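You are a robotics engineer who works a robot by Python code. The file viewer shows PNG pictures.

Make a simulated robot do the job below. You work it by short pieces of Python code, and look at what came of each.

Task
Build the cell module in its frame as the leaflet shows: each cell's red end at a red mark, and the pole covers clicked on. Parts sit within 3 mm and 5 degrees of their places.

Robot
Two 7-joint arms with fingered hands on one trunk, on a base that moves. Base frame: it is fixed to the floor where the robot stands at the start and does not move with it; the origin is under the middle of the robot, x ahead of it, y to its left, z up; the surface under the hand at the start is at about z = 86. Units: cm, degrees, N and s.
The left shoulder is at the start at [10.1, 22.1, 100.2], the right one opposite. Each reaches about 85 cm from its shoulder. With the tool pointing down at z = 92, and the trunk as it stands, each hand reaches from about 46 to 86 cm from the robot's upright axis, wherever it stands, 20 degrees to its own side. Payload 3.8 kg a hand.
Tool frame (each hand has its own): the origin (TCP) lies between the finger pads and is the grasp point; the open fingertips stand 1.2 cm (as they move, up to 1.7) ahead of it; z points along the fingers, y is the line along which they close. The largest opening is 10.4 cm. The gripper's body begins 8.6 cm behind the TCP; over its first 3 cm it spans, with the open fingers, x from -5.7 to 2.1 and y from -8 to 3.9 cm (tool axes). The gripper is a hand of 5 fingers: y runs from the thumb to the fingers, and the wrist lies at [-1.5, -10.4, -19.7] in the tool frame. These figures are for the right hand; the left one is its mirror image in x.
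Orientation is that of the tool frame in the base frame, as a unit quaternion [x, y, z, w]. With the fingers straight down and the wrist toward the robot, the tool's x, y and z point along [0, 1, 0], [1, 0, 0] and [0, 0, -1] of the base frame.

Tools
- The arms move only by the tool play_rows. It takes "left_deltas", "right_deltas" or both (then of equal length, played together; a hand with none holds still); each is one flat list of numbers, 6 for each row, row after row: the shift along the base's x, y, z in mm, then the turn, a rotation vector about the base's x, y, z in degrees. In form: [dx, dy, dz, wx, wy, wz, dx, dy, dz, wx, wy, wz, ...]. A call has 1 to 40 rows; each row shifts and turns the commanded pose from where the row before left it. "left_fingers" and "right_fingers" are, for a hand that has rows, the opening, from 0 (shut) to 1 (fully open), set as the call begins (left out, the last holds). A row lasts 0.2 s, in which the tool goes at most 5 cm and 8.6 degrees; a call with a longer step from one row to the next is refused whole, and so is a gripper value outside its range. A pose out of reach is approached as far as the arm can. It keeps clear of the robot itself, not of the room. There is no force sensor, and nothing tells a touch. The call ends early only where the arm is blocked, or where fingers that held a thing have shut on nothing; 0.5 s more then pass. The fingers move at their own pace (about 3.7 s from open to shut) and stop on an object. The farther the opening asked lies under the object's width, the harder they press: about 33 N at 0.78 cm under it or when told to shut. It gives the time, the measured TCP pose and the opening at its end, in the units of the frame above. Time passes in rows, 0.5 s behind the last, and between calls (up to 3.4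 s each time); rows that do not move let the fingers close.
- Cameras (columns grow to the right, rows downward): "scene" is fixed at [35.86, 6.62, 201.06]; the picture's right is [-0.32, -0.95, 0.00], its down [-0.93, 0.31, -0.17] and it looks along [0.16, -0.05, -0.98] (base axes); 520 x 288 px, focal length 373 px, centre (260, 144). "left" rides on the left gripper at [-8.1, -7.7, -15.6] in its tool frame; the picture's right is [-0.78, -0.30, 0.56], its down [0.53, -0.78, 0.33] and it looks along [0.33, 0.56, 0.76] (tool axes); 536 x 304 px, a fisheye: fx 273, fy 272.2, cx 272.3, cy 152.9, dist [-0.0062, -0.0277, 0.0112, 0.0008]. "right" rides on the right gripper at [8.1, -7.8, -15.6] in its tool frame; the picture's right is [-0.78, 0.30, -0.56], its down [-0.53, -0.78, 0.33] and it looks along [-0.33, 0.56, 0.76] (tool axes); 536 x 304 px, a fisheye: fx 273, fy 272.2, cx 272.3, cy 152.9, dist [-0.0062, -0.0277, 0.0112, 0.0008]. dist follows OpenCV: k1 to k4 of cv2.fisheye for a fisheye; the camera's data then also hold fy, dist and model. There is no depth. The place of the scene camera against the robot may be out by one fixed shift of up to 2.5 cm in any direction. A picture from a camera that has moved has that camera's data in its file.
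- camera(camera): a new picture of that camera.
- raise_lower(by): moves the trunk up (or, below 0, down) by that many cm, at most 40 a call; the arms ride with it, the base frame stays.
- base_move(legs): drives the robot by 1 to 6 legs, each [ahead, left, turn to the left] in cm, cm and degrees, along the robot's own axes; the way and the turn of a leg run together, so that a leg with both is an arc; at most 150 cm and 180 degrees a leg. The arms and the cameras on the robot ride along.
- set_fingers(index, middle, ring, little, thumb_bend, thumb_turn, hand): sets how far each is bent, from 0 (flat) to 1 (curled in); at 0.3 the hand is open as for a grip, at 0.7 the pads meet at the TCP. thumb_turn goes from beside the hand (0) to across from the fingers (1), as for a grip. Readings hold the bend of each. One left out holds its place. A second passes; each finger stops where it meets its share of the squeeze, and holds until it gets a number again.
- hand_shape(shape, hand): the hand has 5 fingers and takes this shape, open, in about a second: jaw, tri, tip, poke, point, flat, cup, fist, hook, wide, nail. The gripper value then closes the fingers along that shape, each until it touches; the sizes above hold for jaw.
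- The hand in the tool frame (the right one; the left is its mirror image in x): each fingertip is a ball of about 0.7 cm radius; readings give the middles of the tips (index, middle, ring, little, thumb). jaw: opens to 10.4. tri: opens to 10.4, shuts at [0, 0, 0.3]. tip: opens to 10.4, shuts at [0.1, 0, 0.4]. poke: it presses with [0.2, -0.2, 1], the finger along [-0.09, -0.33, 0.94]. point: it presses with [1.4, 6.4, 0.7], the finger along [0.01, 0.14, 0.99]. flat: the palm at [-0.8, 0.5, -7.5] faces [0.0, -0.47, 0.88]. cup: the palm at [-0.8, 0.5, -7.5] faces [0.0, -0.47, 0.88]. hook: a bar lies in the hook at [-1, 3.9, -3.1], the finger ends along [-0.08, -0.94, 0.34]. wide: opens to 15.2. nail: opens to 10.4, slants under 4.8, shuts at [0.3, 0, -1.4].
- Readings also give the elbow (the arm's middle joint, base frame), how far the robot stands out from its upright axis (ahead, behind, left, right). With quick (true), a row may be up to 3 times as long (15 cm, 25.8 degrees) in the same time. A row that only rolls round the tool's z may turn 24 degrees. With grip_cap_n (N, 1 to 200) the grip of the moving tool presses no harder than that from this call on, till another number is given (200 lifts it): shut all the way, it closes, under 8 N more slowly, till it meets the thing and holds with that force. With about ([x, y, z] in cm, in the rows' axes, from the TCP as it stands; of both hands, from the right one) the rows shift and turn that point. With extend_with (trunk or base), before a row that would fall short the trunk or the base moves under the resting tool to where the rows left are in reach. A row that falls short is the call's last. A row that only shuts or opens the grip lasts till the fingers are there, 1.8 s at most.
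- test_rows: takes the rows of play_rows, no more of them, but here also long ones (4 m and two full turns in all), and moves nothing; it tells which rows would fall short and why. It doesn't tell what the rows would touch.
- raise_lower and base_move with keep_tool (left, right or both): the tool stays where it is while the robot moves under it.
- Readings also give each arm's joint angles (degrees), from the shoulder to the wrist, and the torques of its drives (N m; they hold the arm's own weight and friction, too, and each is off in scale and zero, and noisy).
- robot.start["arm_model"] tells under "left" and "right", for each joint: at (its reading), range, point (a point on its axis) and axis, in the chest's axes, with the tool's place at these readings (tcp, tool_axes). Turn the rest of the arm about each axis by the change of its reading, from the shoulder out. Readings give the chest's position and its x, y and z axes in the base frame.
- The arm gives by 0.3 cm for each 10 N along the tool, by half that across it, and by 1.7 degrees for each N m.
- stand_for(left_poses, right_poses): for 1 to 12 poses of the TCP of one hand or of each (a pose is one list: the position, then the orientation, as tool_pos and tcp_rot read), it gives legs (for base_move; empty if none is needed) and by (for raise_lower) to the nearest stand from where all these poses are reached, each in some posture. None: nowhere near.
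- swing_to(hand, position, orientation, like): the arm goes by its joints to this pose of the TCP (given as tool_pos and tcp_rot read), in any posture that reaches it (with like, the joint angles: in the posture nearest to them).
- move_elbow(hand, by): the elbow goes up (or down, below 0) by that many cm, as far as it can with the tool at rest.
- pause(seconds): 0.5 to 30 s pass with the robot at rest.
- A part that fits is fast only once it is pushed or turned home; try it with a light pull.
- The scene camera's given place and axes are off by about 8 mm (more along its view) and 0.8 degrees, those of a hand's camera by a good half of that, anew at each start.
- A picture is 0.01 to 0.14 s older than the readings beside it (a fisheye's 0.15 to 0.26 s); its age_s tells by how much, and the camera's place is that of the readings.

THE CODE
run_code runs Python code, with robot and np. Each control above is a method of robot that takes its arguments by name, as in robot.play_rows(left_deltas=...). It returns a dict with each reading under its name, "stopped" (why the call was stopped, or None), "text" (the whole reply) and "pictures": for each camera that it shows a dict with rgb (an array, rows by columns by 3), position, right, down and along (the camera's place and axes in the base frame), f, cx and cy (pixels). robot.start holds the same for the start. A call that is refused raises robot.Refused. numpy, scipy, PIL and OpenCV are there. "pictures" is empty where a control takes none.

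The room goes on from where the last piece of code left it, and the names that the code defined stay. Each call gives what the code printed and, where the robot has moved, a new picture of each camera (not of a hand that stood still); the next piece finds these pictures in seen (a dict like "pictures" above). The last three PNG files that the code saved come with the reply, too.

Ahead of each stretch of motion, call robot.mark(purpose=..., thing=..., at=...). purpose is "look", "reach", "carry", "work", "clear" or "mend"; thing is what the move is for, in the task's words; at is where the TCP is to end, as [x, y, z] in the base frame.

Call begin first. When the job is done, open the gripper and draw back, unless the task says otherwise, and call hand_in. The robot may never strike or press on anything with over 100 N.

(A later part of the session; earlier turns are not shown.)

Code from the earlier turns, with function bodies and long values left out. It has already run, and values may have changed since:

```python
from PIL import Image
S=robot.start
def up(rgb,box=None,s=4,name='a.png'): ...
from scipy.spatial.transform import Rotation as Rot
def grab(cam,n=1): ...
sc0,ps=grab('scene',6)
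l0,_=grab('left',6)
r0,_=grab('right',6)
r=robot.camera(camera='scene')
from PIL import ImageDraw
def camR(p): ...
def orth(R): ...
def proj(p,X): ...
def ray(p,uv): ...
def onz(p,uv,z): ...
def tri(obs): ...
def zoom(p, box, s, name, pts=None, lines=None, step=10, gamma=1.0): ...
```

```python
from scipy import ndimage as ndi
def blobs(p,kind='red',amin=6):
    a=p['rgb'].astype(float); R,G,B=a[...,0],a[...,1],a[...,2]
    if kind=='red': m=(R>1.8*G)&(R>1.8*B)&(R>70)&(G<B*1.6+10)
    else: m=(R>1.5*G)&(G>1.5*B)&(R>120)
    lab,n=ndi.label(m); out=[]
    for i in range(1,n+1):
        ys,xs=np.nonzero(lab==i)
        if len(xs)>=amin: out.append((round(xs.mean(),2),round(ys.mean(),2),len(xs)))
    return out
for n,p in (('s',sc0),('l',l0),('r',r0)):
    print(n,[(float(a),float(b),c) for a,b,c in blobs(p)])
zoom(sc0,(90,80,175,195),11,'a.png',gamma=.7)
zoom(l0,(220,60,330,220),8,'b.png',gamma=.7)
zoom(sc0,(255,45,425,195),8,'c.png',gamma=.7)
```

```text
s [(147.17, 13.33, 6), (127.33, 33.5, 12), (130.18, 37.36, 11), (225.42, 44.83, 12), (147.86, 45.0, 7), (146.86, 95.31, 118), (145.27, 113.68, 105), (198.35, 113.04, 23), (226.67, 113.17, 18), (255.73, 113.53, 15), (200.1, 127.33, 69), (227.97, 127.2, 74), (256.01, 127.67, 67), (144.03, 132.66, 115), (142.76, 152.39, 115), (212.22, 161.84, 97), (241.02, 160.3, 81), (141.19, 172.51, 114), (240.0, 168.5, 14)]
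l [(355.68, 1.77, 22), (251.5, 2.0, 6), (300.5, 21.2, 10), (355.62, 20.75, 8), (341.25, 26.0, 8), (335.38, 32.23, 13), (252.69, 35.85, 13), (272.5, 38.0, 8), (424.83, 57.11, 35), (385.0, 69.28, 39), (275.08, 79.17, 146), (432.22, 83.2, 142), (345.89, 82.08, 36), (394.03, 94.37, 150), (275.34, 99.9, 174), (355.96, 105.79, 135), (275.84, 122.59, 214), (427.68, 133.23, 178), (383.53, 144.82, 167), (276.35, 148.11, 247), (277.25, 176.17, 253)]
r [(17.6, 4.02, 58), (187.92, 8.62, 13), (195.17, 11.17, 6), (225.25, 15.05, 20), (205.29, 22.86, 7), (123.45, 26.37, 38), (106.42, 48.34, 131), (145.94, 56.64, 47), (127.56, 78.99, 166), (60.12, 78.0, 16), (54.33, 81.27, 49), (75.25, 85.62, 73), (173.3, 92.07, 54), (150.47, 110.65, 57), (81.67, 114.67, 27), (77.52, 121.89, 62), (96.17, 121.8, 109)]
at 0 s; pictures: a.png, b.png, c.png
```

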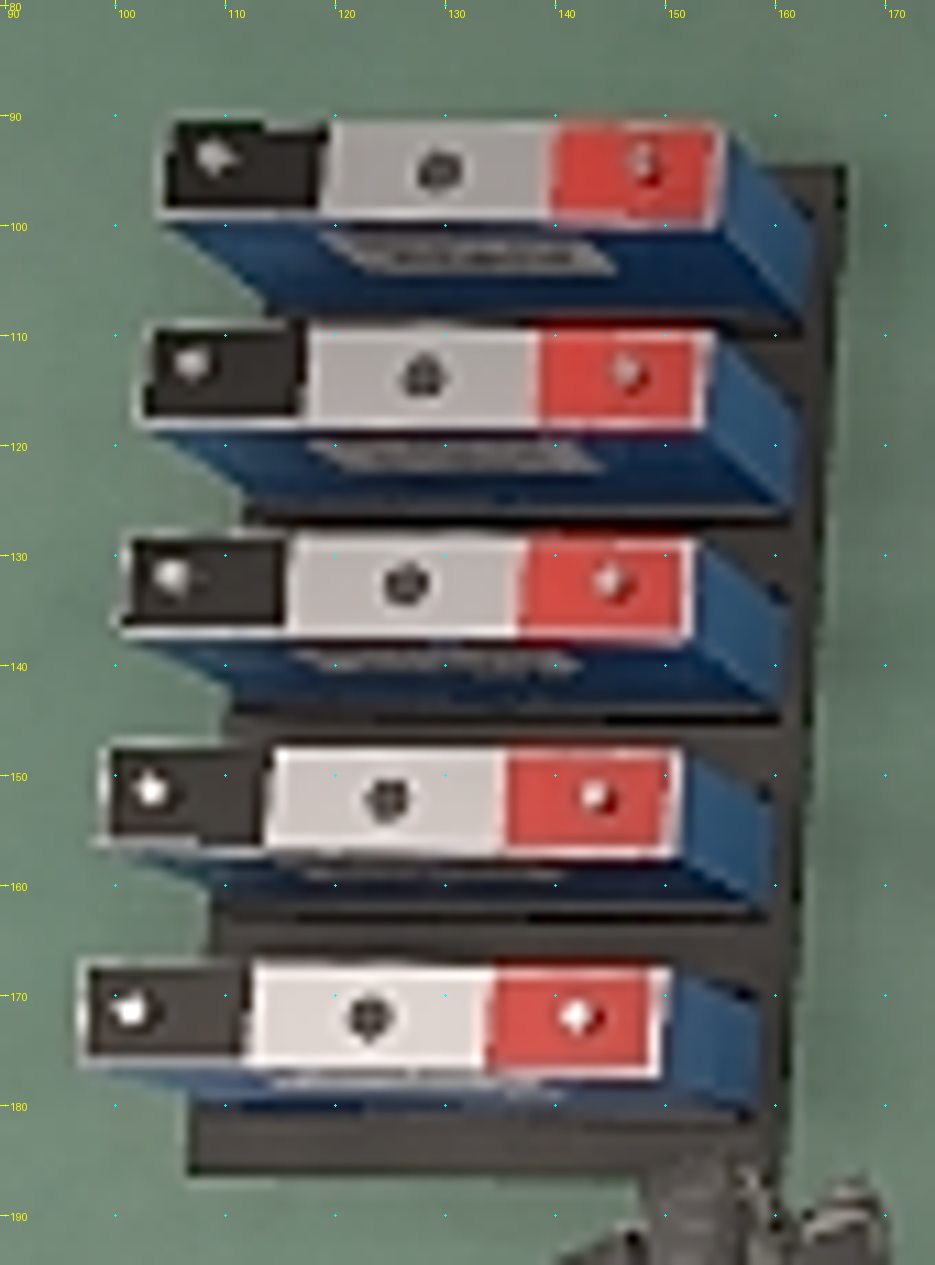

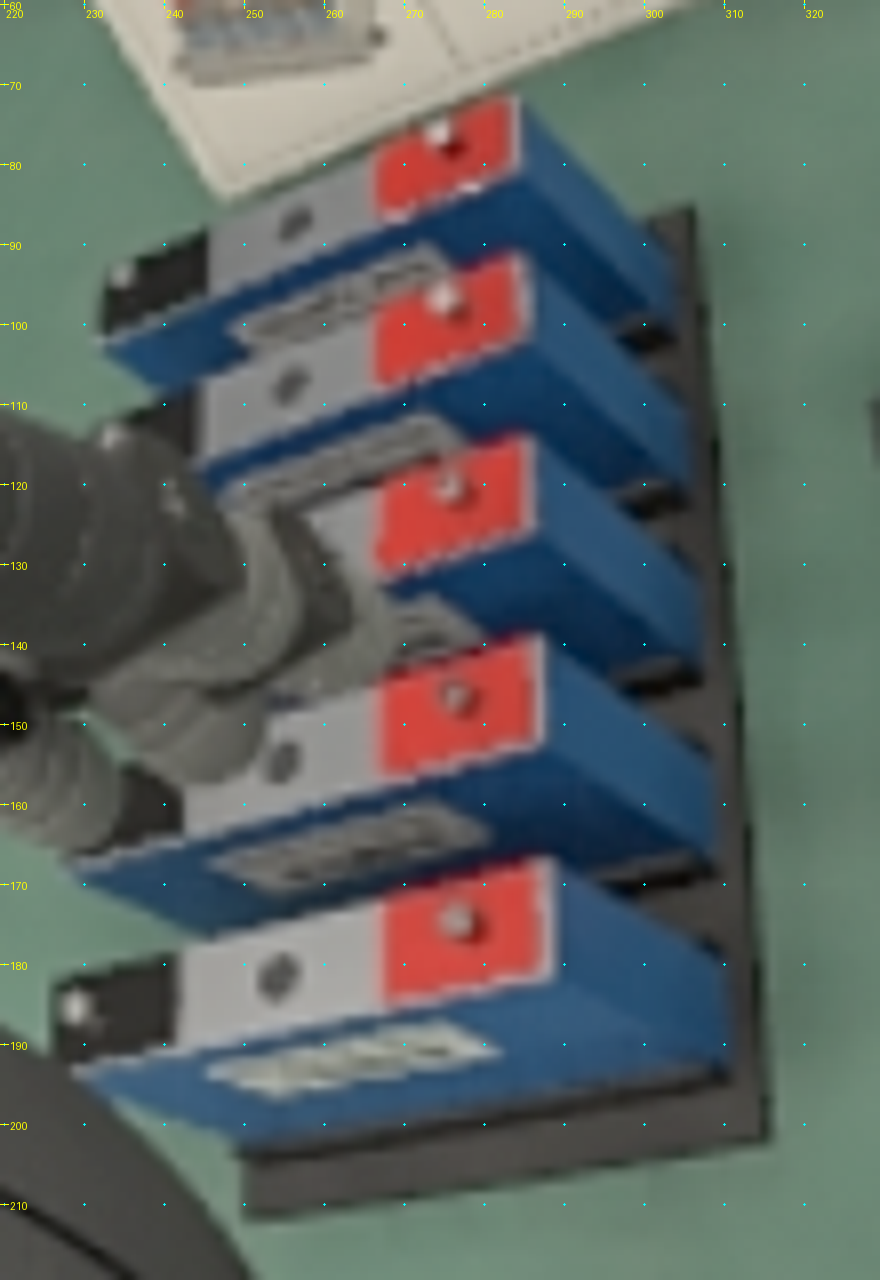

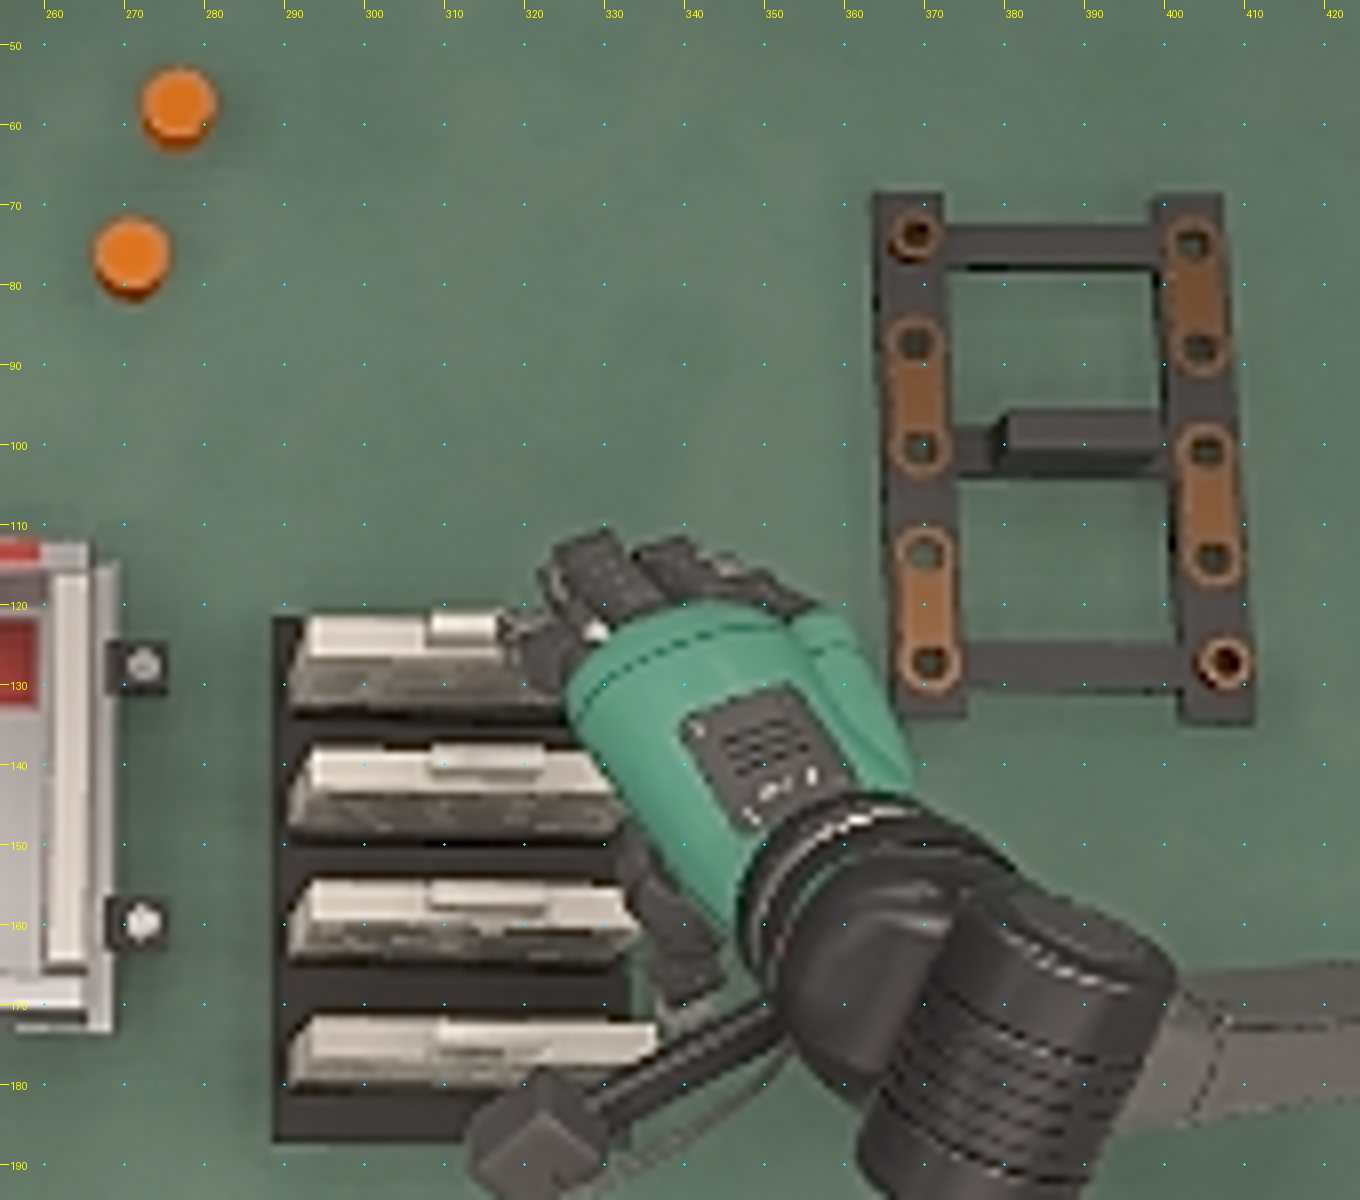

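```python
zoom(r0,(100,70,275,295),6,'a.png',gamma=.8)
zoom(l0,(370,0,536,165),8,'b.png',gamma=.8)
P={
'rimF1':dict(s=(198.4,113.0),l=(345.9,82.1),r=(123.45,26.37)),
'rimF3':dict(s=(226.8,113.2),l=(385.1,69.2),r=(146.0,56.7)),
'rimF5':dict(s=(255.6,113.5),l=(424.8,57.1),r=(173.2,92.0)),
'rimN2':dict(s=(210.5,168.1),l=(382.4,151.0),r=(54.3,81.3)),
'rimN4':dict(s=(240.0,168.5),l=(430.0,138.4),r=(77.5,121.8)),
'flF1':dict(s=(200.1,127.0),l=(355.96,105.8),r=(106.4,48.4)),
'flF3':dict(s=(228.0,127.1),l=(394.03,94.37),r=(127.5,79.0)),
'flF5':dict(s=(255.9,127.5),l=(432.2,83.2)),
'boltRF':dict(s=(272.4,127.5),l=(454.6,75.6),r=(170.2,134.4)),
'boltRN':dict(s=(272.2,159.7),l=(472.1,118.7),r=(126.3,167.5)),
'boltLF':dict(s=(183.2,126.5),l=(332.4,112.0)),
'v1':dict(s=(129.4,95.1),l=(256.4,87.3)),
'v2':dict(s=(128.0,113.7),l=(255.8,107.6)),
'v4':dict(s=(124.7,152.2),l=(254.9,154.6)),
'v5':dict(s=(123.1,172.0),l=(254.3,181.7)),
'pr1':dict(s=(148.1,94.3),l=(274.3,76.0)),
'pr5':dict(s=(141.8,171.7),l=(276.5,174.5)),
'pb1':dict(s=(108.8,93.7),l=(234.8,93.6)),
'pb5':dict(s=(101.4,171.3),l=(229.0,185.3)),
}
C0=dict(s=sc0,l=l0,r=r0)
for k,o in P.items():
    X,e=tri([(C0[c],uv) for c,uv in o.items()])
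    s=''
    if 'r' in o and 'l' in o:
        X2,e2=tri([(C0[c],o[c]) for c in 'lr']); s=(np.round(X2,2),e2)
    print(k,np.round(X,2),e,s)
```

```text
rimF1 [69.48 13.69 93.88] [[3.2, -5.3], [1.8, 2.4], [-8.0, -2.1]] (array([72.34, 13.59, 91.28]), [[0.1, 0.1], [0.1, -0.1]])
rimF3 [66.44  5.97 94.37] [[2.6, -4.4], [2.4, 1.4], [-8.3, -2.2]] (array([69.19,  5.5 , 91.54]), [[-0.1, -0.1], [-0.0, 0.1]])
rimF5 [63.4  -1.66 94.89] [[1.6, -3.6], [3.1, 0.3], [-8.1, -1.8]] (array([66.04, -2.52, 91.81]), [[-0.2, -0.3], [-0.2, 0.3]])
rimN2 [53.53 15.33 93.1 ] [[2.0, -7.6], [1.9, 4.1], [-9.7, 1.5]] (array([55.39, 15.24, 91.06]), [[-0.5, -0.7], [-0.4, 0.8]])
rimN4 [50.55  7.4  93.73] [[1.5, -7.1], [2.7, 3.2], [-10.7, 2.0]] (array([52.31,  7.03, 91.41]), [[-0.7, -0.9], [-0.6, 1.1]])
flF1 [66.61 14.76 89.42] [[3.1, -5.7], [1.6, 2.6], [-8.2, -1.4]] (array([69.32, 14.69, 86.57]), [[-0.0, -0.1], [-0.0, 0.1]])
flF3 [63.57  6.98 89.97] [[2.3, -4.8], [2.5, 1.5], [-8.4, -1.3]] (array([66.22,  6.6 , 86.77]), [[-0.2, -0.2], [-0.2, 0.2]])
flF5 [59.04  0.59 93.64] [[-1.3, -0.5], [2.2, 0.2]] 
boltRF [58.71 -5.06 91.47] [[0.5, -3.7], [3.5, -0.2], [-7.8, -0.2]] (array([61.1 , -6.07, 87.95]), [[-0.4, -0.6], [-0.4, 0.6]])
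boltRN [50.15 -2.06 90.86] [[0.3, -5.8], [3.6, 1.0], [-9.9, 2.3]] (array([52.02, -2.86, 87.6 ]), [[-0.7, -1.0], [-0.6, 1.3]])
boltLF [65.28 19.64 95.25] [[2.2, -0.4], [-3.2, 1.5]] 
v1 [ 77.48  30.12 100.34] [[4.3, -1.8], [-4.9, 3.8]] 
v2 [ 72.41  31.79 100.58] [[4.3, -2.2], [-5.1, 4.3]] 
v4 [ 62.46  35.15 101.  ] [[4.7, -3.6], [-5.9, 6.4]] 
v5 [ 57.62  36.95 100.93] [[4.5, -4.4], [-5.7, 7.7]] 
pr1 [ 75.43  25.09 101.61] [[3.6, -1.2], [-4.4, 2.9]] 
pr5 [ 55.54  31.74 102.75] [[4.5, -3.6], [-6.5, 7.2]] 
pb1 [ 79.61  35.2  100.87] [[4.7, -2.5], [-5.0, 4.4]] 
pb5 [ 59.89  42.45 100.76] [[4.5, -5.2], [-5.2, 8.1]]
at 0 s; pictures: a.png, b.png
```

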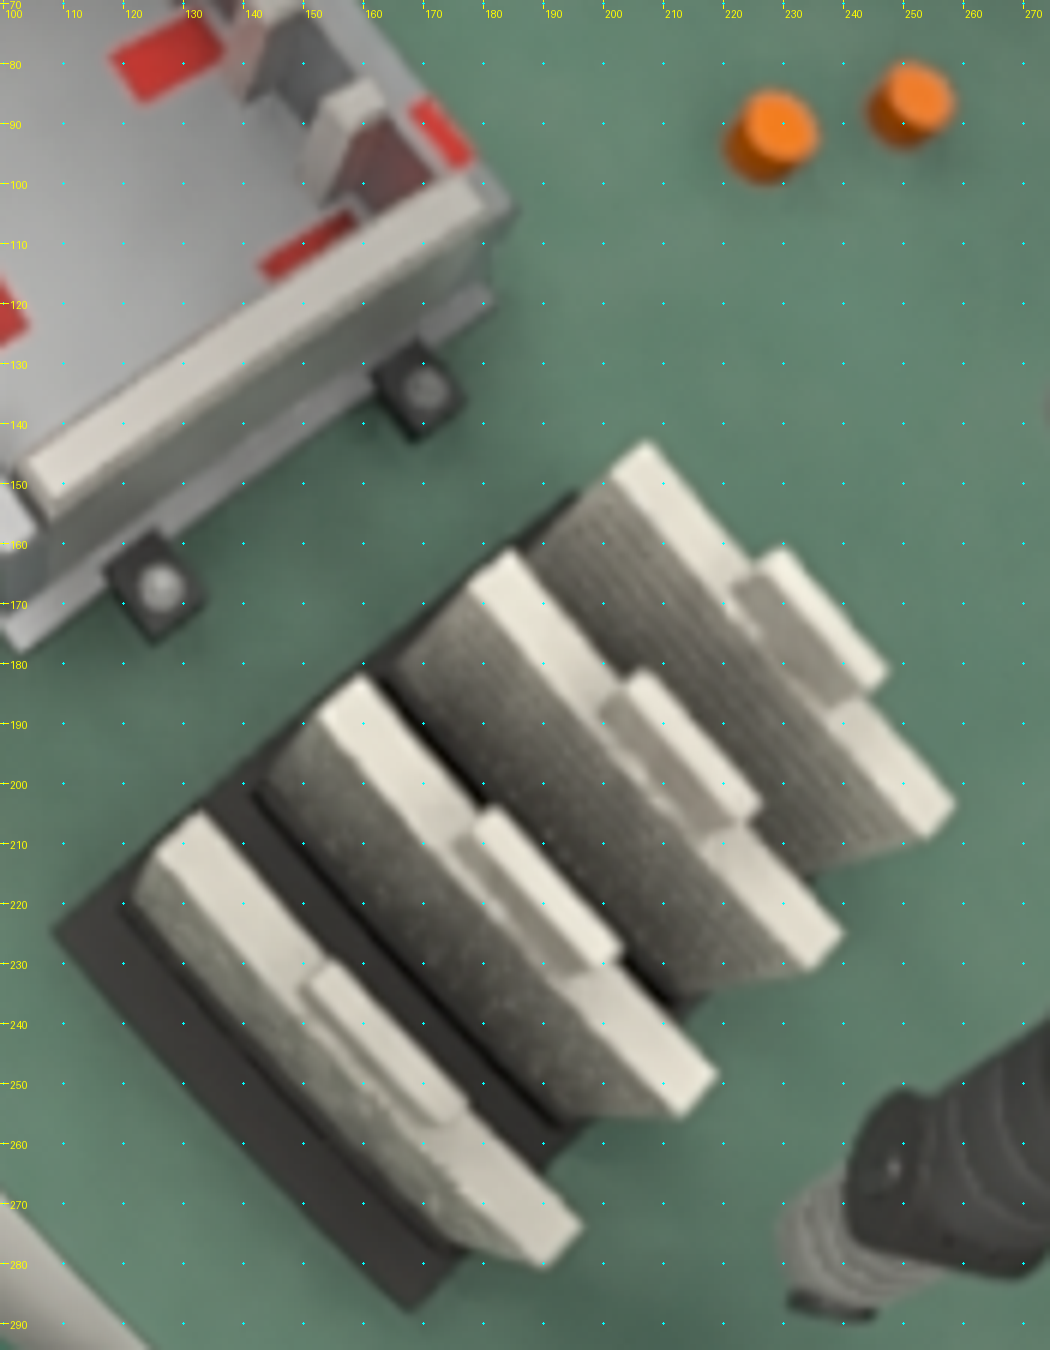

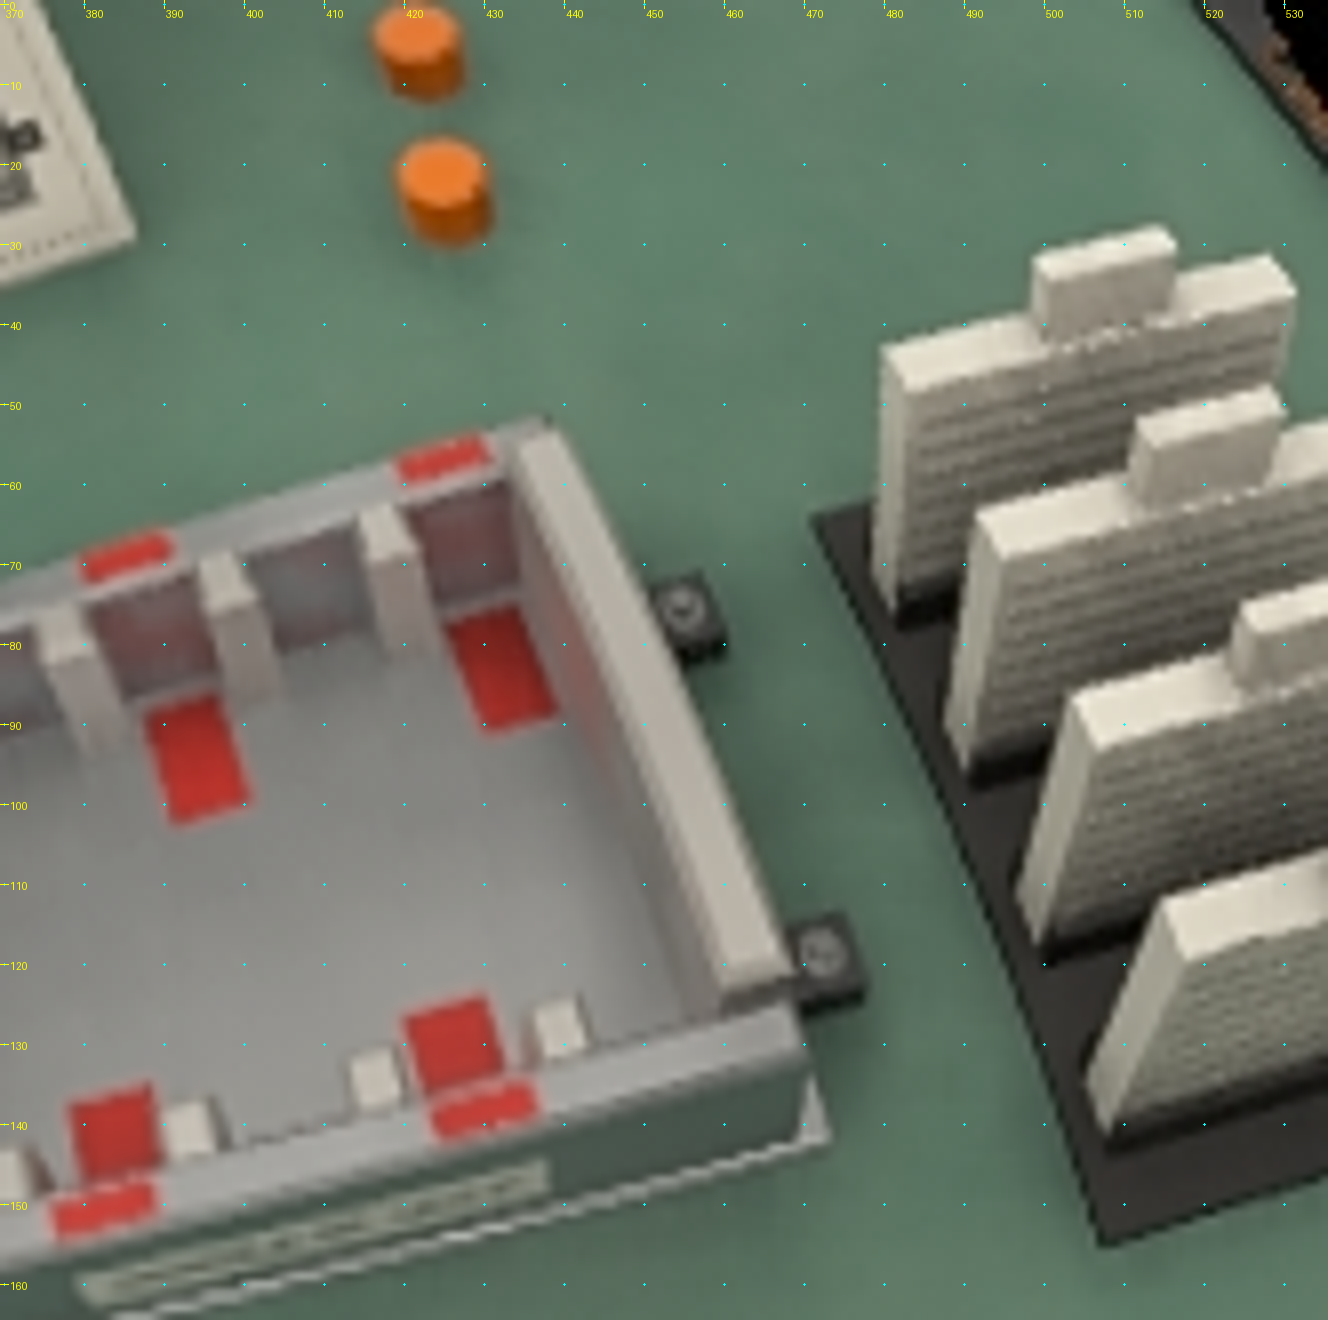

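```python
from scipy.optimize import least_squares
def tool(rd,h): return np.array(rd[h+'_tool_pos'],float),Rot.from_quat(rd[h+'_tcp_rot']).as_matrix()
# params: name -> [value, prior mean, prior sigma]
PR={}
def par(n,v,s): PR[n]=[v,v,s]
for c,sp,sr in (('s',1.8,0.8),('l',0.35,0.4),('r',0.35,0.4)):
    for a in 'xyz': par(c+'t'+a,0.,sp); par(c+'r'+a,0.,sr)
def corr(p,c,V=None):
    V=V or {k:v[0] for k,v in PR.items()}
    R=orth(camR(p)); q=dict(p)
    q['position']=p['position']+R@np.array([V[c+'t'+a] for a in 'xyz'])
    R2=R@Rot.from_rotvec(np.radians([V[c+'r'+a] for a in 'xyz'])).as_matrix()
    q['right'],q['down'],q['along']=R2.T
    return q
def axes(psi):
    a=np.radians(psi); return np.array([np.sin(a),-np.cos(a),0]),np.array([np.cos(a),np.sin(a),0])
def obj(V,o,u,v,z):
    U,W=axes(V[o+'psi']); return np.array([V[o+'x'],V[o+'y'],V['tz']+z])+u*U+v*W
par('tz',86,1.0)
for o,x,y in (('F',61,8),('C',69,34),('S',52,-16)):
    par(o+'x',x,10);par(o+'y',y,10);par(o+'psi',-20,10)
for n,v,s in (('pitch',4.3,1),('rimv',8,1),('rimz',5.5,2),('flv',5.5,1),('flz',.6,.5),('bu',13.5,2),('bv',4.8,1),('bz',1.3,1),
              ('cp',5.4,1),('ch',9.6,2),('pu',5.6,1),('ph',1,1),('cl',7.4,1),('cw',1.35,.5),
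              ('sp',4.6,1),('sl',6,1),('sw',.65,.5),('sh',9.5,2),('tl',2,1),('tw',.45,.4),('th',2,1),
              ('capAx',78,10),('capAy',-13,10),('capBx',83,10),('capBy',-16,10),('caph',2,.5),
              ('bpu',12.5,2),('bpv',8.6,2),('bpz',.5,.3),('ctu',8,2),('ctv',13.5,2),('ctz',.4,.2),('stu',6.5,2),('stv',9.5,2),('ribv',6.8,1),('ribz',5.5,2)): par(n,v,s)
FE={}
for i in (1,3,5):
    FE['rimF%d'%i]=lambda V,i=i:obj(V,'F',(i-3)*V['pitch'],V['rimv'],V['rimz'])
    FE['flF%d'%i]=lambda V,i=i:obj(V,'F',(i-3)*V['pitch'],V['flv'],V['flz'])
for i in (2,4):
    FE['rimN%d'%i]=lambda V,i=i:obj(V,'F',(i-3)*V['pitch'],-V['rimv'],V['rimz'])
    FE['flN%d'%i]=lambda V,i=i:obj(V,'F',(i-3)*V['pitch'],-V['flv'],V['flz'])
SG=dict(L=-1,R=1,F=1,N=-1)
for i in range(1,5):
    for b in 'FN': FE['rib%s%d'%(b,i)]=lambda V,i=i,b=b:obj(V,'F',(i-2.5)*V['pitch'],SG[b]*V['ribv'],V['ribz'])
for a in 'LR':
    for b in 'FN':
        FE['bolt'+a+b]=lambda V,a=a,b=b:obj(V,'F',SG[a]*V['bu'],SG[b]*V['bv'],V['bz'])
        FE['bp'+a+b]=lambda V,a=a,b=b:obj(V,'F',SG[a]*V['bpu'],SG[b]*V['bpv'],V['flz']-.03)
        FE['ct'+a+b]=lambda V,a=a,b=b:obj(V,'C',SG[a]*V['ctu'],SG[b]*V['ctv'],V['ctz']/2)
        FE['st'+a+b]=lambda V,a=a,b=b:obj(V,'S',SG[a]*V['stu'],SG[b]*V['stv'],V['ctz']/2)
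        for i in range(1,6): FE['c%d%s%s'%(i,a,b)]=lambda V,a=a,b=b,i=i:obj(V,'C',SG[a]*V['cl'],(3-i)*V['cp']+SG[b]*V['cw'],V['ch'])
        for i in range(1,5):
            FE['s%d%s%s'%(i,a,b)]=lambda V,a=a,b=b,i=i:obj(V,'S',SG[a]*V['sl'],(2.5-i)*V['sp']+SG[b]*V['sw'],V['sh'])
            FE['t%d%s%s'%(i,a,b)]=lambda V,a=a,b=b,i=i:obj(V,'S',SG[a]*V['tl'],(2.5-i)*V['sp']+SG[b]*V['tw'],V['sh']+V['th'])
for i in range(1,6):
    FE['v%d'%i]=lambda V,i=i:obj(V,'C',0,(3-i)*V['cp'],V['ch']+.05)
    FE['pr%d'%i]=lambda V,i=i:obj(V,'C',V['pu'],(3-i)*V['cp'],V['ch']+V['ph'])
    FE['pb%d'%i]=lambda V,i=i:obj(V,'C',-V['pu'],(3-i)*V['cp'],V['ch']+V['ph'])
for c in 'AB': FE['cap'+c]=lambda V,c=c:np.array([V['cap'+c+'x'],V['cap'+c+'y'],V['tz']+V['caph']])
IM={'s0':(sc0,'s'),'l0':(l0,'l'),'r0':(r0,'r')}
OB={}
def ob(im,f,uv,s=.4): OB[(im,f)]=(np.array(uv,float),s)
P.update({
'capA':dict(s=(271.0,76.0),l=(424.7,20.8),r=(229.7,90.5)),
'capB':dict(s=(276.9,57.3),l=(421.5,3.4),r=(252.6,85.7)),
'bpRN':dict(s=(268.5,173.6),l=(473.4,142.0),r=(103.0,178.6)),
'bpLN':dict(s=(184.3,172.6),l=(346.7,173.6),r=(36.6,66.2)),
'bpRF':dict(s=(269.3,114.8),r=(182.2,120.2)),
'ctRF':dict(s=(166.6,94.5),l=(306.3,85.0)),
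'ctLN':dict(s=(106.4,186.4),l=(249.6,212.0)),
'ctRN':dict(l=(316.0,202.0),r=(9.3,54.6)),
'stLF':dict(s=(288.5,121.5),l=(470.6,64.3)),
'stLN':dict(s=(288.4,187.3),l=(507.0,155.4),r=(107.7,224.6)),
'stRN':dict(r=(167.7,288.6)),
's1LF':dict(s=(293.2,121.7),l=(479.6,42.9),r=(207.3,142.6)),
's1LN':dict(s=(293.2,126.5),l=(482.5,48.4),r=(201.0,148.6)),
's1RF':dict(l=(528.2,31.2),r=(258.8,203.3)),
's1RN':dict(l=(531.4,36.2),r=(253.8,209.2)),
's2LF':dict(s=(293.3,137.8),l=(491.5,63.7),r=(184.5,160.7)),
's2LN':dict(s=(293.3,143.2),l=(494.6,69.4),r=(177.4,166.9)),
's2RF':dict(r=(240.2,225.0)),'s2RN':dict(r=(234.6,231.4)),
's3LF':dict(s=(293.2,154.5),l=(503.2,86.6),r=(159.4,181.4)),
's3LN':dict(s=(293.2,159.7),l=(506.4,93.1),r=(152.2,188.0)),
's3RF':dict(r=(219.2,248.5)),'s3RN':dict(r=(213.0,255.7)),
's4LF':dict(s=(293.4,171.6),l=(514.4,112.0),r=(132.6,204.3)),
's4LN':dict(l=(517.6,119.5),r=(125.0,211.3)),
's4RF':dict(s=(336.4,172.2),r=(196.6,273.6)),'s4RN':dict(r=(190.0,281.2)),
't1LF':dict(s=(308.3,121.2),l=(498.6,31.3),r=(230.0,160.4)),
't1LN':dict(s=(308.3,124.5),l=(500.6,34.8),r=(225.8,164.0)),
't1RF':dict(l=(514.6,27.8),r=(247.8,181.4)),
't1RN':dict(l=(516.6,31.0),r=(244.0,185.2)),
't2LF':dict(l=(511.4,52.0),r=(206.8,180.8)),
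't2LN':dict(l=(513.4,55.6),r=(202.6,184.6)),
't2RF':dict(l=(528.2,47.6),r=(226.4,203.2)),
'c5RF':dict(s=(150.4,167.3),l=(288.6,166.3)),
'c5RN':dict(s=(149.6,177.5),l=(288.8,181.8)),
'c5LN':dict(s=(96.3,176.5)),
'c1RF':dict(s=(155.7,90.9),l=(284.2,71.0)),
'c1RN':dict(s=(154.8,100.2),l=(284.6,81.3)),
'c1LN':dict(s=(103.7,99.5),l=(232.0,102.8)),
'c4RF':dict(s=(151.6,147.5),l=(287.4,138.4)),
'c4RN':dict(s=(150.9,157.5),l=(287.8,152.4)),
'ribN1':dict(s=(203.4,163.4),l=(369.9,146.5),r=(56.5,68.4)),
'ribN2':dict(s=(218.2,163.5),l=(393.2,140.7),r=(66.4,86.9)),
'ribN3':dict(s=(232.9,163.7),l=(416.5,134.5),r=(78.0,106.9)),
'ribN4':dict(s=(247.6,163.9),l=(439.4,128.3),r=(91.5,127.9)),
})
for k,o in P.items():
    for c,uv in o.items(): ob(c+'0',k,uv,.3 if k[:3] in('rim','flF','bol') or k[0] in 'vp' else .5)
def solve(verbose=True):
    names=list(PR); x0=np.array([PR[n][0] for n in names]); mu=np.array([PR[n][1] for n in names]); sg=np.array([PR[n][2] for n in names])
    byim={}
    for (im,f),(uv,s) in OB.items(): byim.setdefault(im,[]).append((f,uv,s))
    def res(x,raw=False):
        V=dict(zip(names,x)); out=[]; cache={}; rr={}
        for im,L in byim.items():
            q=imcam(im,V)
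            for f,_,_ in L:
                if f not in cache: cache[f]=FE[f](V)
            e=proj(q,[cache[f] for f,_,_ in L])-np.array([uv for _,uv,_ in L])
            rr[im]=[(f,ee) for (f,_,_),ee in zip(L,e)]
            out.append((e/np.array([s for _,_,s in L])[:,None]).ravel())
        if raw: return rr
        return np.concatenate(out+[(x-mu)/sg])
    r=least_squares(res,x0,loss='soft_l1',f_scale=2.0)
    cov=np.linalg.inv(r.jac.T@r.jac); sd=np.sqrt(np.diag(cov))
    for n,v in zip(names,r.x): PR[n][0]=v
    global V,SD
    V=dict(zip(names,r.x)); SD=dict(zip(names,sd))
    if verbose:
        print(', '.join('%s %.2f±%.2f'%(n,V[n],SD[n]) for n in names if not n.startswith('_')))
        for im,L in res(r.x,True).items():
            print(im,len(L),'rms %.2f'%np.sqrt(np.mean([e**2 for _,e in L])),[(f,np.round(e,1).tolist()) for f,e in L if np.abs(e).max()>1.0])
def imcam(im,V):
    p,c=IM[im]; q=corr(p,c,V)
    if '_'+im+'tx' in V: q=corr(q,'_'+im,V)
    return q
solve()
```

```text
stx 0.51±0.56, srx 0.62±0.27, sty -2.26±0.56, sry -0.09±0.27, stz 2.06±0.97, srz 0.66±0.29, ltx -0.04±0.29, lrx 0.02±0.20, lty 0.04±0.28, lry 0.39±0.16, ltz 0.62±0.34, lrz -0.49±0.24, rtx 0.29±0.31, rrx 0.03±0.21, rty 0.20±0.28, rry 0.23±0.19, rtz -0.54±0.34, rrz -0.22±0.23, tz 85.94±0.69, Fx 61.61±0.46, Fy 8.24±0.30, Fpsi -19.70±0.30, Cx 72.07±0.59, Cy 34.28±0.51, Cpsi -19.87±0.31, Sx 50.18±0.37, Sy -14.79±0.40, Spsi -19.62±0.30, pitch 4.31±0.06, rimv 8.30±0.12, rimz 5.32±0.15, flv 5.12±0.08, flz 0.53±0.15, bu 13.81±0.19, bv 5.00±0.07, bz 1.15±0.15, cp 5.60±0.08, ch 9.55±0.18, pu 5.61±0.08, ph 1.08±0.06, cl 7.45±0.11, cw 1.43±0.04, sp 4.80±0.07, sl 6.03±0.09, sw 0.69±0.02, sh 9.33±0.18, tl 1.98±0.04, tw 0.42±0.02, th 2.09±0.06, capAx 77.37±0.67, capAy -11.43±0.42, capBx 82.63±0.74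, capBy -15.23±0.47, caph 1.84±0.23, bpu 12.77±0.18, bpv 9.15±0.13, bpz 0.50±0.30, ctu 8.28±0.13, ctv 14.55±0.21, ctz 0.42±0.19, stu 6.79±0.10, stv 10.21±0.15, ribv 6.91±0.10, ribz 5.22±0.17
s0 50 rms 0.16 []
l0 56 rms 0.20 []
r0 44 rms 0.20 []
at 0 s; pictures: none, as the robot has not moved
```

```python
def Rdown(yaw,tilt=0,pitch=0):
    a=np.radians(yaw); y=np.array([np.cos(a),np.sin(a),0]); z=np.array([0,0,-1.]); x=np.cross(y,z)
    return np.array([x,y,z]).T@Rot.from_euler('yx',[tilt,pitch],degrees=True).as_matrix()
def pose(p,R): return list(map(float,p))+list(map(float,Rot.from_matrix(R).as_quat()))
psi=V['Fpsi']
sc=corr(sc0,'s',V)
for n,uv,z in (('tabL',(380.3,98.4),89.5),('tabR',(400,98.4),89.5),('h3L',(369.5,100.3),86.8),('h3R',(405.3,100.7),86.8),('h1R',(403.5,74.9),86.8),('h5L',(370.6,127.2),86.8)):
    print(n,onz(sc,uv,z).round(2))
LP=[pose(obj(V,'C',0,v,z),Rdown(psi)) for v in (-11.2,11.2) for z in (9,20)]+[pose(obj(V,'F',u,0,z),Rdown(psi+90)) for u in (-8.6,8.6) for z in (9,20)]+[pose(obj(V,'F',u,0,z),Rdown(psi-90)) for u in (-4.3,4.3) for z in (9,20)]
RP=[pose(obj(V,'S',0,v,z),Rdown(psi)) for v in (-7.2,7.2) for z in (10.5,22)]+[pose(obj(V,'F',u,0,z),Rdown(psi+90)) for u in (-6.5,6.5) for z in (10.5,22)]+[pose([52,-40,88.5],Rdown(psi)),pose([82.6,-15.2,87],Rdown(0)),pose([77,-11.4,87],Rdown(0))]
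r=robot.stand_for(left_poses=LP,right_poses=RP); print(r['text'])
r=robot.stand_for(left_poses=LP); print(r['text'])
r=robot.stand_for(right_poses=RP); print(r['text'])
def rows_between(poses):
    out=[]
    for (p0,R0),(p1,R1) in zip(poses[:-1],poses[1:]):
        out+=list((np.array(p1)-p0)*10)+list(np.degrees(Rot.from_matrix(R1@R0.T).as_rotvec()))
    return [float(x) for x in out]
cur=tool(S,'left')
for v,u,dy in ((-11.2,8.6,90),(-11.2,0,90),(-11.2,-8.6,90),(11.2,4.3,-90),(11.2,-4.3,-90)):
    seq=[cur,(obj(V,'C',0,v,15),Rdown(psi)),(obj(V,'C',0,v,8.5),Rdown(psi)),(obj(V,'C',0,v,21),Rdown(psi)),(obj(V,'F',u,0,21),Rdown(psi+dy)),(obj(V,'F',u,0,8.5),Rdown(psi+dy))]
    print(v,u,dy,robot.test_rows(left_deltas=rows_between(seq))['text'])
```

```text
tabL [ 59.04 -40.41  89.5 ]
tabR [ 57.07 -46.11  89.5 ]
h3L [ 60.08 -38.11  86.8 ]
h3R [ 56.3  -48.64  86.8 ]
h1R [ 64.33 -51.45  86.8 ]
h5L [ 51.95 -35.17  86.8 ]
legs: None
by: None
legs: [[22.5, 0.0, 0.0]]
by: 10.0
legs: [[15.0, 15.0, 0.0]]
by: -10.0
-11.2 8.6 90 every row is in reach
left fingertips at the last pose, as now bent (base frame): [[61.3, 5.5, 94.2], [59.7, 6.2, 94.1], [58.1, 6.9, 94.5], [56.6, 7.1, 96.4], [56.8, -5.3, 94.3]]
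-11.2 0 90 every row is in reach
left fingertips at the last pose, as now bent (base frame): [[64.2, 13.6, 94.2], [62.6, 14.3, 94.1], [61.0, 14.9, 94.5], [59.5, 15.2, 96.4], [59.7, 2.8, 94.3]]
-11.2 -8.6 90 every row is in reach
left fingertips at the last pose, as now bent (base frame): [[67.1, 21.7, 94.2], [65.5, 22.4, 94.1], [63.9, 23.0, 94.5], [62.4, 23.3, 96.4], [62.6, 10.9, 94.3]]
11.2 4.3 -90 left hand would fall short: row 1, 2, 3, 4 (row 1: the arm is stretched; short by 7.2 cm and 3.0 degrees; another posture of the arm reaches the last pose; with extend_with the robot looks for a place from which the rows are in reach)
left fingertips at the last pose, as now bent (base frame): [[57.7, -0.9, 94.2], [59.2, -1.6, 94.1], [60.8, -2.3, 94.5], [62.3, -2.5, 96.4], [62.2, 9.9, 94.3]]
11.2 -4.3 -90 left hand would fall short: row 1, 2, 3, 4 (row 1: the arm is stretched; short by 7.2 cm and 3.0 degrees; another posture of the arm reaches the last pose; with extend_with the robot looks for a place from which the rows are in reach)
left fingertips at the last pose, as now bent (base frame): [[60.6, 7.1, 94.2], [62.1, 6.5, 94.1], [63.7, 5.8, 94.5], [65.2, 5.6, 96.4], [65.1, 18.0, 94.3]]
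at 0 s; pictures: scene
```

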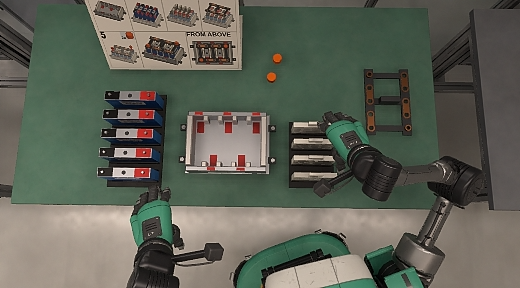

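```python
AM={h:{k:np.array(v,float) for k,v in S['arm_model'][h].items()} for h in('left','right')}
def rv(ax,a):
    K=np.array([[0,-ax[2],ax[1]],[ax[2],0,-ax[0]],[-ax[1],ax[0],0]]); return np.eye(3)+np.sin(a)*K+(1-np.cos(a))*K@K
def fk(h,q,full=False):
    m=AM[h]; R=np.eye(3); t=np.zeros(3); pts=[];axs=[]
    for i in range(7):
        ax=m['axis'][i]/np.linalg.norm(m['axis'][i]); p=m['point'][i]
        pts.append(R@p+t); axs.append(R@ax)
        Ri=rv(ax,np.radians(q[i]-m['at'][i])); t=R@(p-Ri@p)+t; R=R@Ri
    P_=R@m['tcp']+t; Rt=R@orth(m['tool_axes'].T)
    return (P_,Rt,np.array(pts),np.array(axs)) if full else (P_,Rt)
def ik(h,p,R,q0,it=60,mar=2):
    m=AM[h]; q=np.array(q0,float); lo,hi=m['range'].T; mid=(lo+hi)/2; half=(hi-lo)/2
    for k in range(it):
        P_,Rt,pts,axs=fk(h,q,True)
        e=np.r_[(p-P_)/20,Rot.from_matrix(R@Rt.T).as_rotvec()]
        J=np.vstack([np.cross(axs,P_-pts).T/20,axs.T])
        Jp=J.T@np.linalg.inv(J@J.T+.003*np.eye(6))
        n=-((q-mid)/half)**5*.3*(k<it-12)
        dq=Jp@e+(np.eye(7)-Jp@J)@n; dq*=min(1,.35/np.abs(dq).max())
        q=np.clip(q+np.degrees(dq),lo+mar,hi-mar)
    P_,Rt=fk(h,q)
    return q,np.linalg.norm(p-P_)+np.degrees(Rot.from_matrix(R@Rt.T).magnitude())*.3
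ch0=(np.array(S['chest position']),np.array(S['chest axes']).T)
def chest_at(bx,by,hd,ch=ch0):
    Rz=Rot.from_euler('z',hd,degrees=True).as_matrix(); return Rz@ch[0]+[bx,by,0],Rz@ch[1]
def ikw(h,p,R,q0,ch,**k): return ik(h,ch[1].T@(np.array(p)-ch[0]),ch[1].T@R,q0,**k)
U,W=axes(psi)
for uv in ((12,203),(250,206.5),(430,209)):
    X=onz(sc,uv,86); print('edge',X.round(1),X@U,X@W)
for uv in ((317,232),(280,243),(338,240)):
    X=onz(sc,uv,25); print('base',X.round(1),X@U,X@W)
for uv in ((300,262),(350,255),(270,275)):
    X=onz(sc,uv,105); print('chest',X.round(1),X@U,X@W)
TL={'c1':(obj(V,'C',0,11.2,8.5),psi),'c1u':(obj(V,'C',0,11.2,15),psi),'c5':(obj(V,'C',0,-11.2,8.5),psi),'c5u':(obj(V,'C',0,-11.2,20),psi),
'f1':(obj(V,'F',-8.6,0,8.5),psi+90),'f1u':(obj(V,'F',-8.6,0,20),psi+90),'f5':(obj(V,'F',8.6,0,8.5),psi+90),'f5u':(obj(V,'F',8.6,0,20),psi+90),
'f2':(obj(V,'F',-4.3,0,8.5),psi-90),'f4u':(obj(V,'F',4.3,0,21),psi-90)}
TR={'s1':(obj(V,'S',0,7.2,10.5),psi),'s4':(obj(V,'S',0,-7.2,10.5),psi),'s4u':(obj(V,'S',0,-7.2,22),psi),
'g1':(obj(V,'F',-6.5,0,10.5),psi+90),'g4u':(obj(V,'F',6.5,0,23),psi+90),'bus':(np.array([58,-43.3,88.5]),psi),'busu':(np.array([58,-43.3,100]),psi),'capB':(np.array([82.6,-15.2,87]),10)}
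def evalstand(bx,by,hd):
    ch=chest_at(bx,by,hd); print('stand',bx,by,hd,'v',round(np.array([bx,by,0])@W,1))
    for h,T in (('left',TL),('right',TR)):
        s=[]
        for n,(p,yaw) in T.items():
            q,e=ikw(h,p,Rdown(yaw),S[h+'_joint angles'],ch)
            s.append('  %s e%.1f %s'%(n,e,np.round(q).astype(int).tolist()))
        print('\n'.join(s))
evalstand(10,3,0); evalstand(10,2,-10); evalstand(8,5,-19.7)
```

```text
edge [65.5 75.2 86. ] -92.91002226117715 36.33449212935054
edge [41.2  7.9 86. ] -21.289176321573052 36.15576178186814
edge [ 23.  -42.8  86. ] 32.511072871470546 36.06484274677342
base [ 22.1 -15.9  25. ] 7.548013802028594 26.17685885514299
base [23.   1.6 25. ] -9.269611716405226 21.11816654901178
base [ 15.7 -23.7  25. ] 17.001926882769187 22.7600263898365
chest [ 24.2   0.2 105. ] -8.348368874712019 22.666620556582863
chest [ 21.7 -11.9 105. ] 3.8353388125275925 24.45671687304073
chest [ 23.7   8.1 105. ] -15.610761332559804 19.56055094017195
stand 10 3 0 v 8.4
  c1 e0.0 [111, 43, -67, 64, 80, -75, 0]
  c1u e0.0 [119, 38, -67, 55, 81, -81, -3]
  c5 e0.0 [102, 88, -59, 113, 95, -75, 7]
  c5u e0.0 [121, 75, -60, 100, 96, -94, 8]
  f1 e0.0 [146, 25, -111, 97, 96, -109, 131]
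  f1u e0.2 [159, 20, -114, 84, 104, -113, 117]
  f5 e0.0 [149, -1, -108, 84, 111, -109, 143]
  f5u e0.8 [164, -6, -114, 70, 122, -113, 127]
  f2 e0.0 [109, 38, -66, 85, 120, -94, -56]
  f4u e0.0 [122, 22, -62, 73, 123, -100, -43]
  s1 e0.0 [134, 64, -84, 131, -100, 101, -98]
  s4 e6.2 [145, 60, -76, 142, -77, 109, -74]
  s4u e0.7 [162, 54, -78, 131, -67, 113, -85]
  g1 e3.5 [114, 15, -70, 84, -88, 75, -170]
  g4u e3.3 [116, 25, -48, 90, -82, 97, -170]
  bus e0.0 [75, 108, -48, 120, -100, 63, -139]
  busu e0.0 [92, 95, -40, 111, -98, 90, -146]
  capB e0.0 [117, 39, -92, 75, -102, 62, -150]
stand 10 2 -10 v 8.7
  c1 e0.0 [109, 62, -66, 75, 82, -76, 1]
  c1u e0.0 [118, 57, -67, 67, 83, -84, -1]
  c5 e0.0 [101, 108, -60, 116, 102, -72, 1]
  c5u e0.0 [105, 92, -41, 103, 99, -97, 5]
  f1 e0.1 [151, 43, -115, 108, 94, -113, 134]
  f1u e1.3 [168, 34, -124, 95, 106, -113, 120]
  f5 e0.0 [152, 13, -113, 97, 113, -110, 149]
  f5u e0.8 [168, 8, -119, 84, 124, -113, 133]
  f2 e0.0 [106, 57, -64, 95, 123, -94, -54]
  f4u e0.0 [121, 40, -61, 85, 125, -100, -38]
  s1 e0.0 [136, 47, -89, 123, -100, 95, -97]
  s4 e0.5 [145, 45, -81, 142, -82, 101, -75]
  s4u e0.0 [154, 42, -74, 125, -72, 110, -86]
  g1 e6.2 [115, -4, -68, 69, -88, 75, -170]
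  g4u e5.5 [117, 8, -49, 79, -85, 96, -170]
  bus e0.0 [101, 84, -68, 116, -109, 75, -137]
  busu e0.0 [122, 76, -71, 107, -102, 90, -142]
  capB e0.0 [117, 19, -92, 60, -98, 60, -156]
stand 8 5 -19.7 v 5.8
  c1 e0.0 [107, 74, -64, 79, 82, -77, 3]
  c1u e0.0 [117, 68, -65, 71, 81, -85, 1]
  c5 e0.0 [106, 120, -63, 119, 102, -73, 2]
  c5u e0.0 [87, 112, -30, 105, 109, -87, 3]
  f1 e0.8 [158, 50, -124, 111, 95, -113, 136]
  f1u e5.5 [168, 41, -129, 98, 104, -113, 123]
  f5 e0.0 [153, 21, -117, 99, 113, -111, 152]
  f5u e2.2 [168, 13, -125, 85, 124, -113, 136]
  f2 e0.0 [104, 68, -61, 98, 123, -93, -52]
  f4u e0.0 [121, 50, -61, 88, 125, -100, -35]
  s1 e0.0 [134, 36, -89, 111, -101, 88, -105]
  s4 e0.0 [141, 40, -83, 135, -90, 95, -85]
  s4u e0.0 [150, 37, -75, 119, -78, 103, -96]
  g1 e11.8 [116, -20, -65, 47, -87, 77, -170]
  g4u e10.3 [120, -5, -49, 61, -86, 96, -170]
  bus e0.0 [114, 64, -84, 101, -108, 71, -141]
  busu e0.0 [127, 58, -81, 91, -100, 83, -147]
  capB e4.7 [114, -13, -85, 14, -91, 58, -170]
at 0 s; pictures: none, as the robot has not moved
```

```python
Z={}
for h in ('left','right'):
    P_,Rt,pts,axs=fk(h,np.zeros(7),True); print(h,pts.round(2).tolist(),axs.round(3).tolist(),P_.round(2),Rt.round(3).tolist())
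    q4=np.linspace(2,144,143); w=np.array([rv(axs[3],np.radians(a))@(pts[5]-pts[3])+pts[3]-pts[1] for a in q4])
    Z[h]=dict(P=P_,R=Rt,pts=pts,axs=np.round(axs),q4=q4,d=np.linalg.norm(w,axis=1),wt=Rt.T@(pts[5]-P_))
    print(Z[h]['d'][::10].round(1),Z[h]['wt'])
```

```text
left [[3.96, 15.21, 0.02], [3.96, 22.11, 0.02], [3.96, 22.11, -8.74], [6.92, 22.11, -29.17], [3.96, 22.12, -39.67], [3.95, 22.12, -61.97], [3.96, 22.12, -67.47]] [[0.0, -1.0, 0.0], [1.0, 0.0, 0.0], [-0.0, -0.0, 1.0], [-0.0, -1.0, -0.0], [-0.0, -0.0, 1.0], [0.0, -1.0, -0.0], [-0.0, -0.0, 1.0]] [  0.44  20.62 -84.01] [[0.0, 0.799, -0.602], [1.0, -0.0, 0.0], [0.0, -0.602, -0.799]]
[62.1 62.3 62.  61.2 60.  58.3 56.2 53.7 50.7 47.4 43.7 39.7 35.4 30.8
 26. ] [  1.50112534 -10.44850308 -19.72075339]
right [[3.96, -15.21, 0.02], [3.96, -22.11, 0.02], [3.96, -22.12, -8.74], [6.93, -22.12, -29.18], [3.98, -22.12, -39.68], [3.99, -22.12, -61.98], [3.99, -22.12, -67.48]] [[0.0, -1.0, 0.0], [-1.0, 0.0, -0.0], [0.0, -0.0, -1.0], [0.0, -1.0, 0.0], [0.0, -0.0, -1.0], [0.0, -1.0, 0.0], [0.0, -0.0, -1.0]] [  0.46 -20.63 -84.01] [[-0.0, 0.799, -0.602], [1.0, 0.0, -0.0], [-0.0, -0.602, -0.799]]
[62.1 62.3 62.  61.2 60.  58.3 56.2 53.7 50.7 47.4 43.7 39.7 35.4 30.8
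 26. ] [ -1.48985318 -10.43342978 -19.72451041]
at 0 s; pictures: none, as the robot has not moved
```

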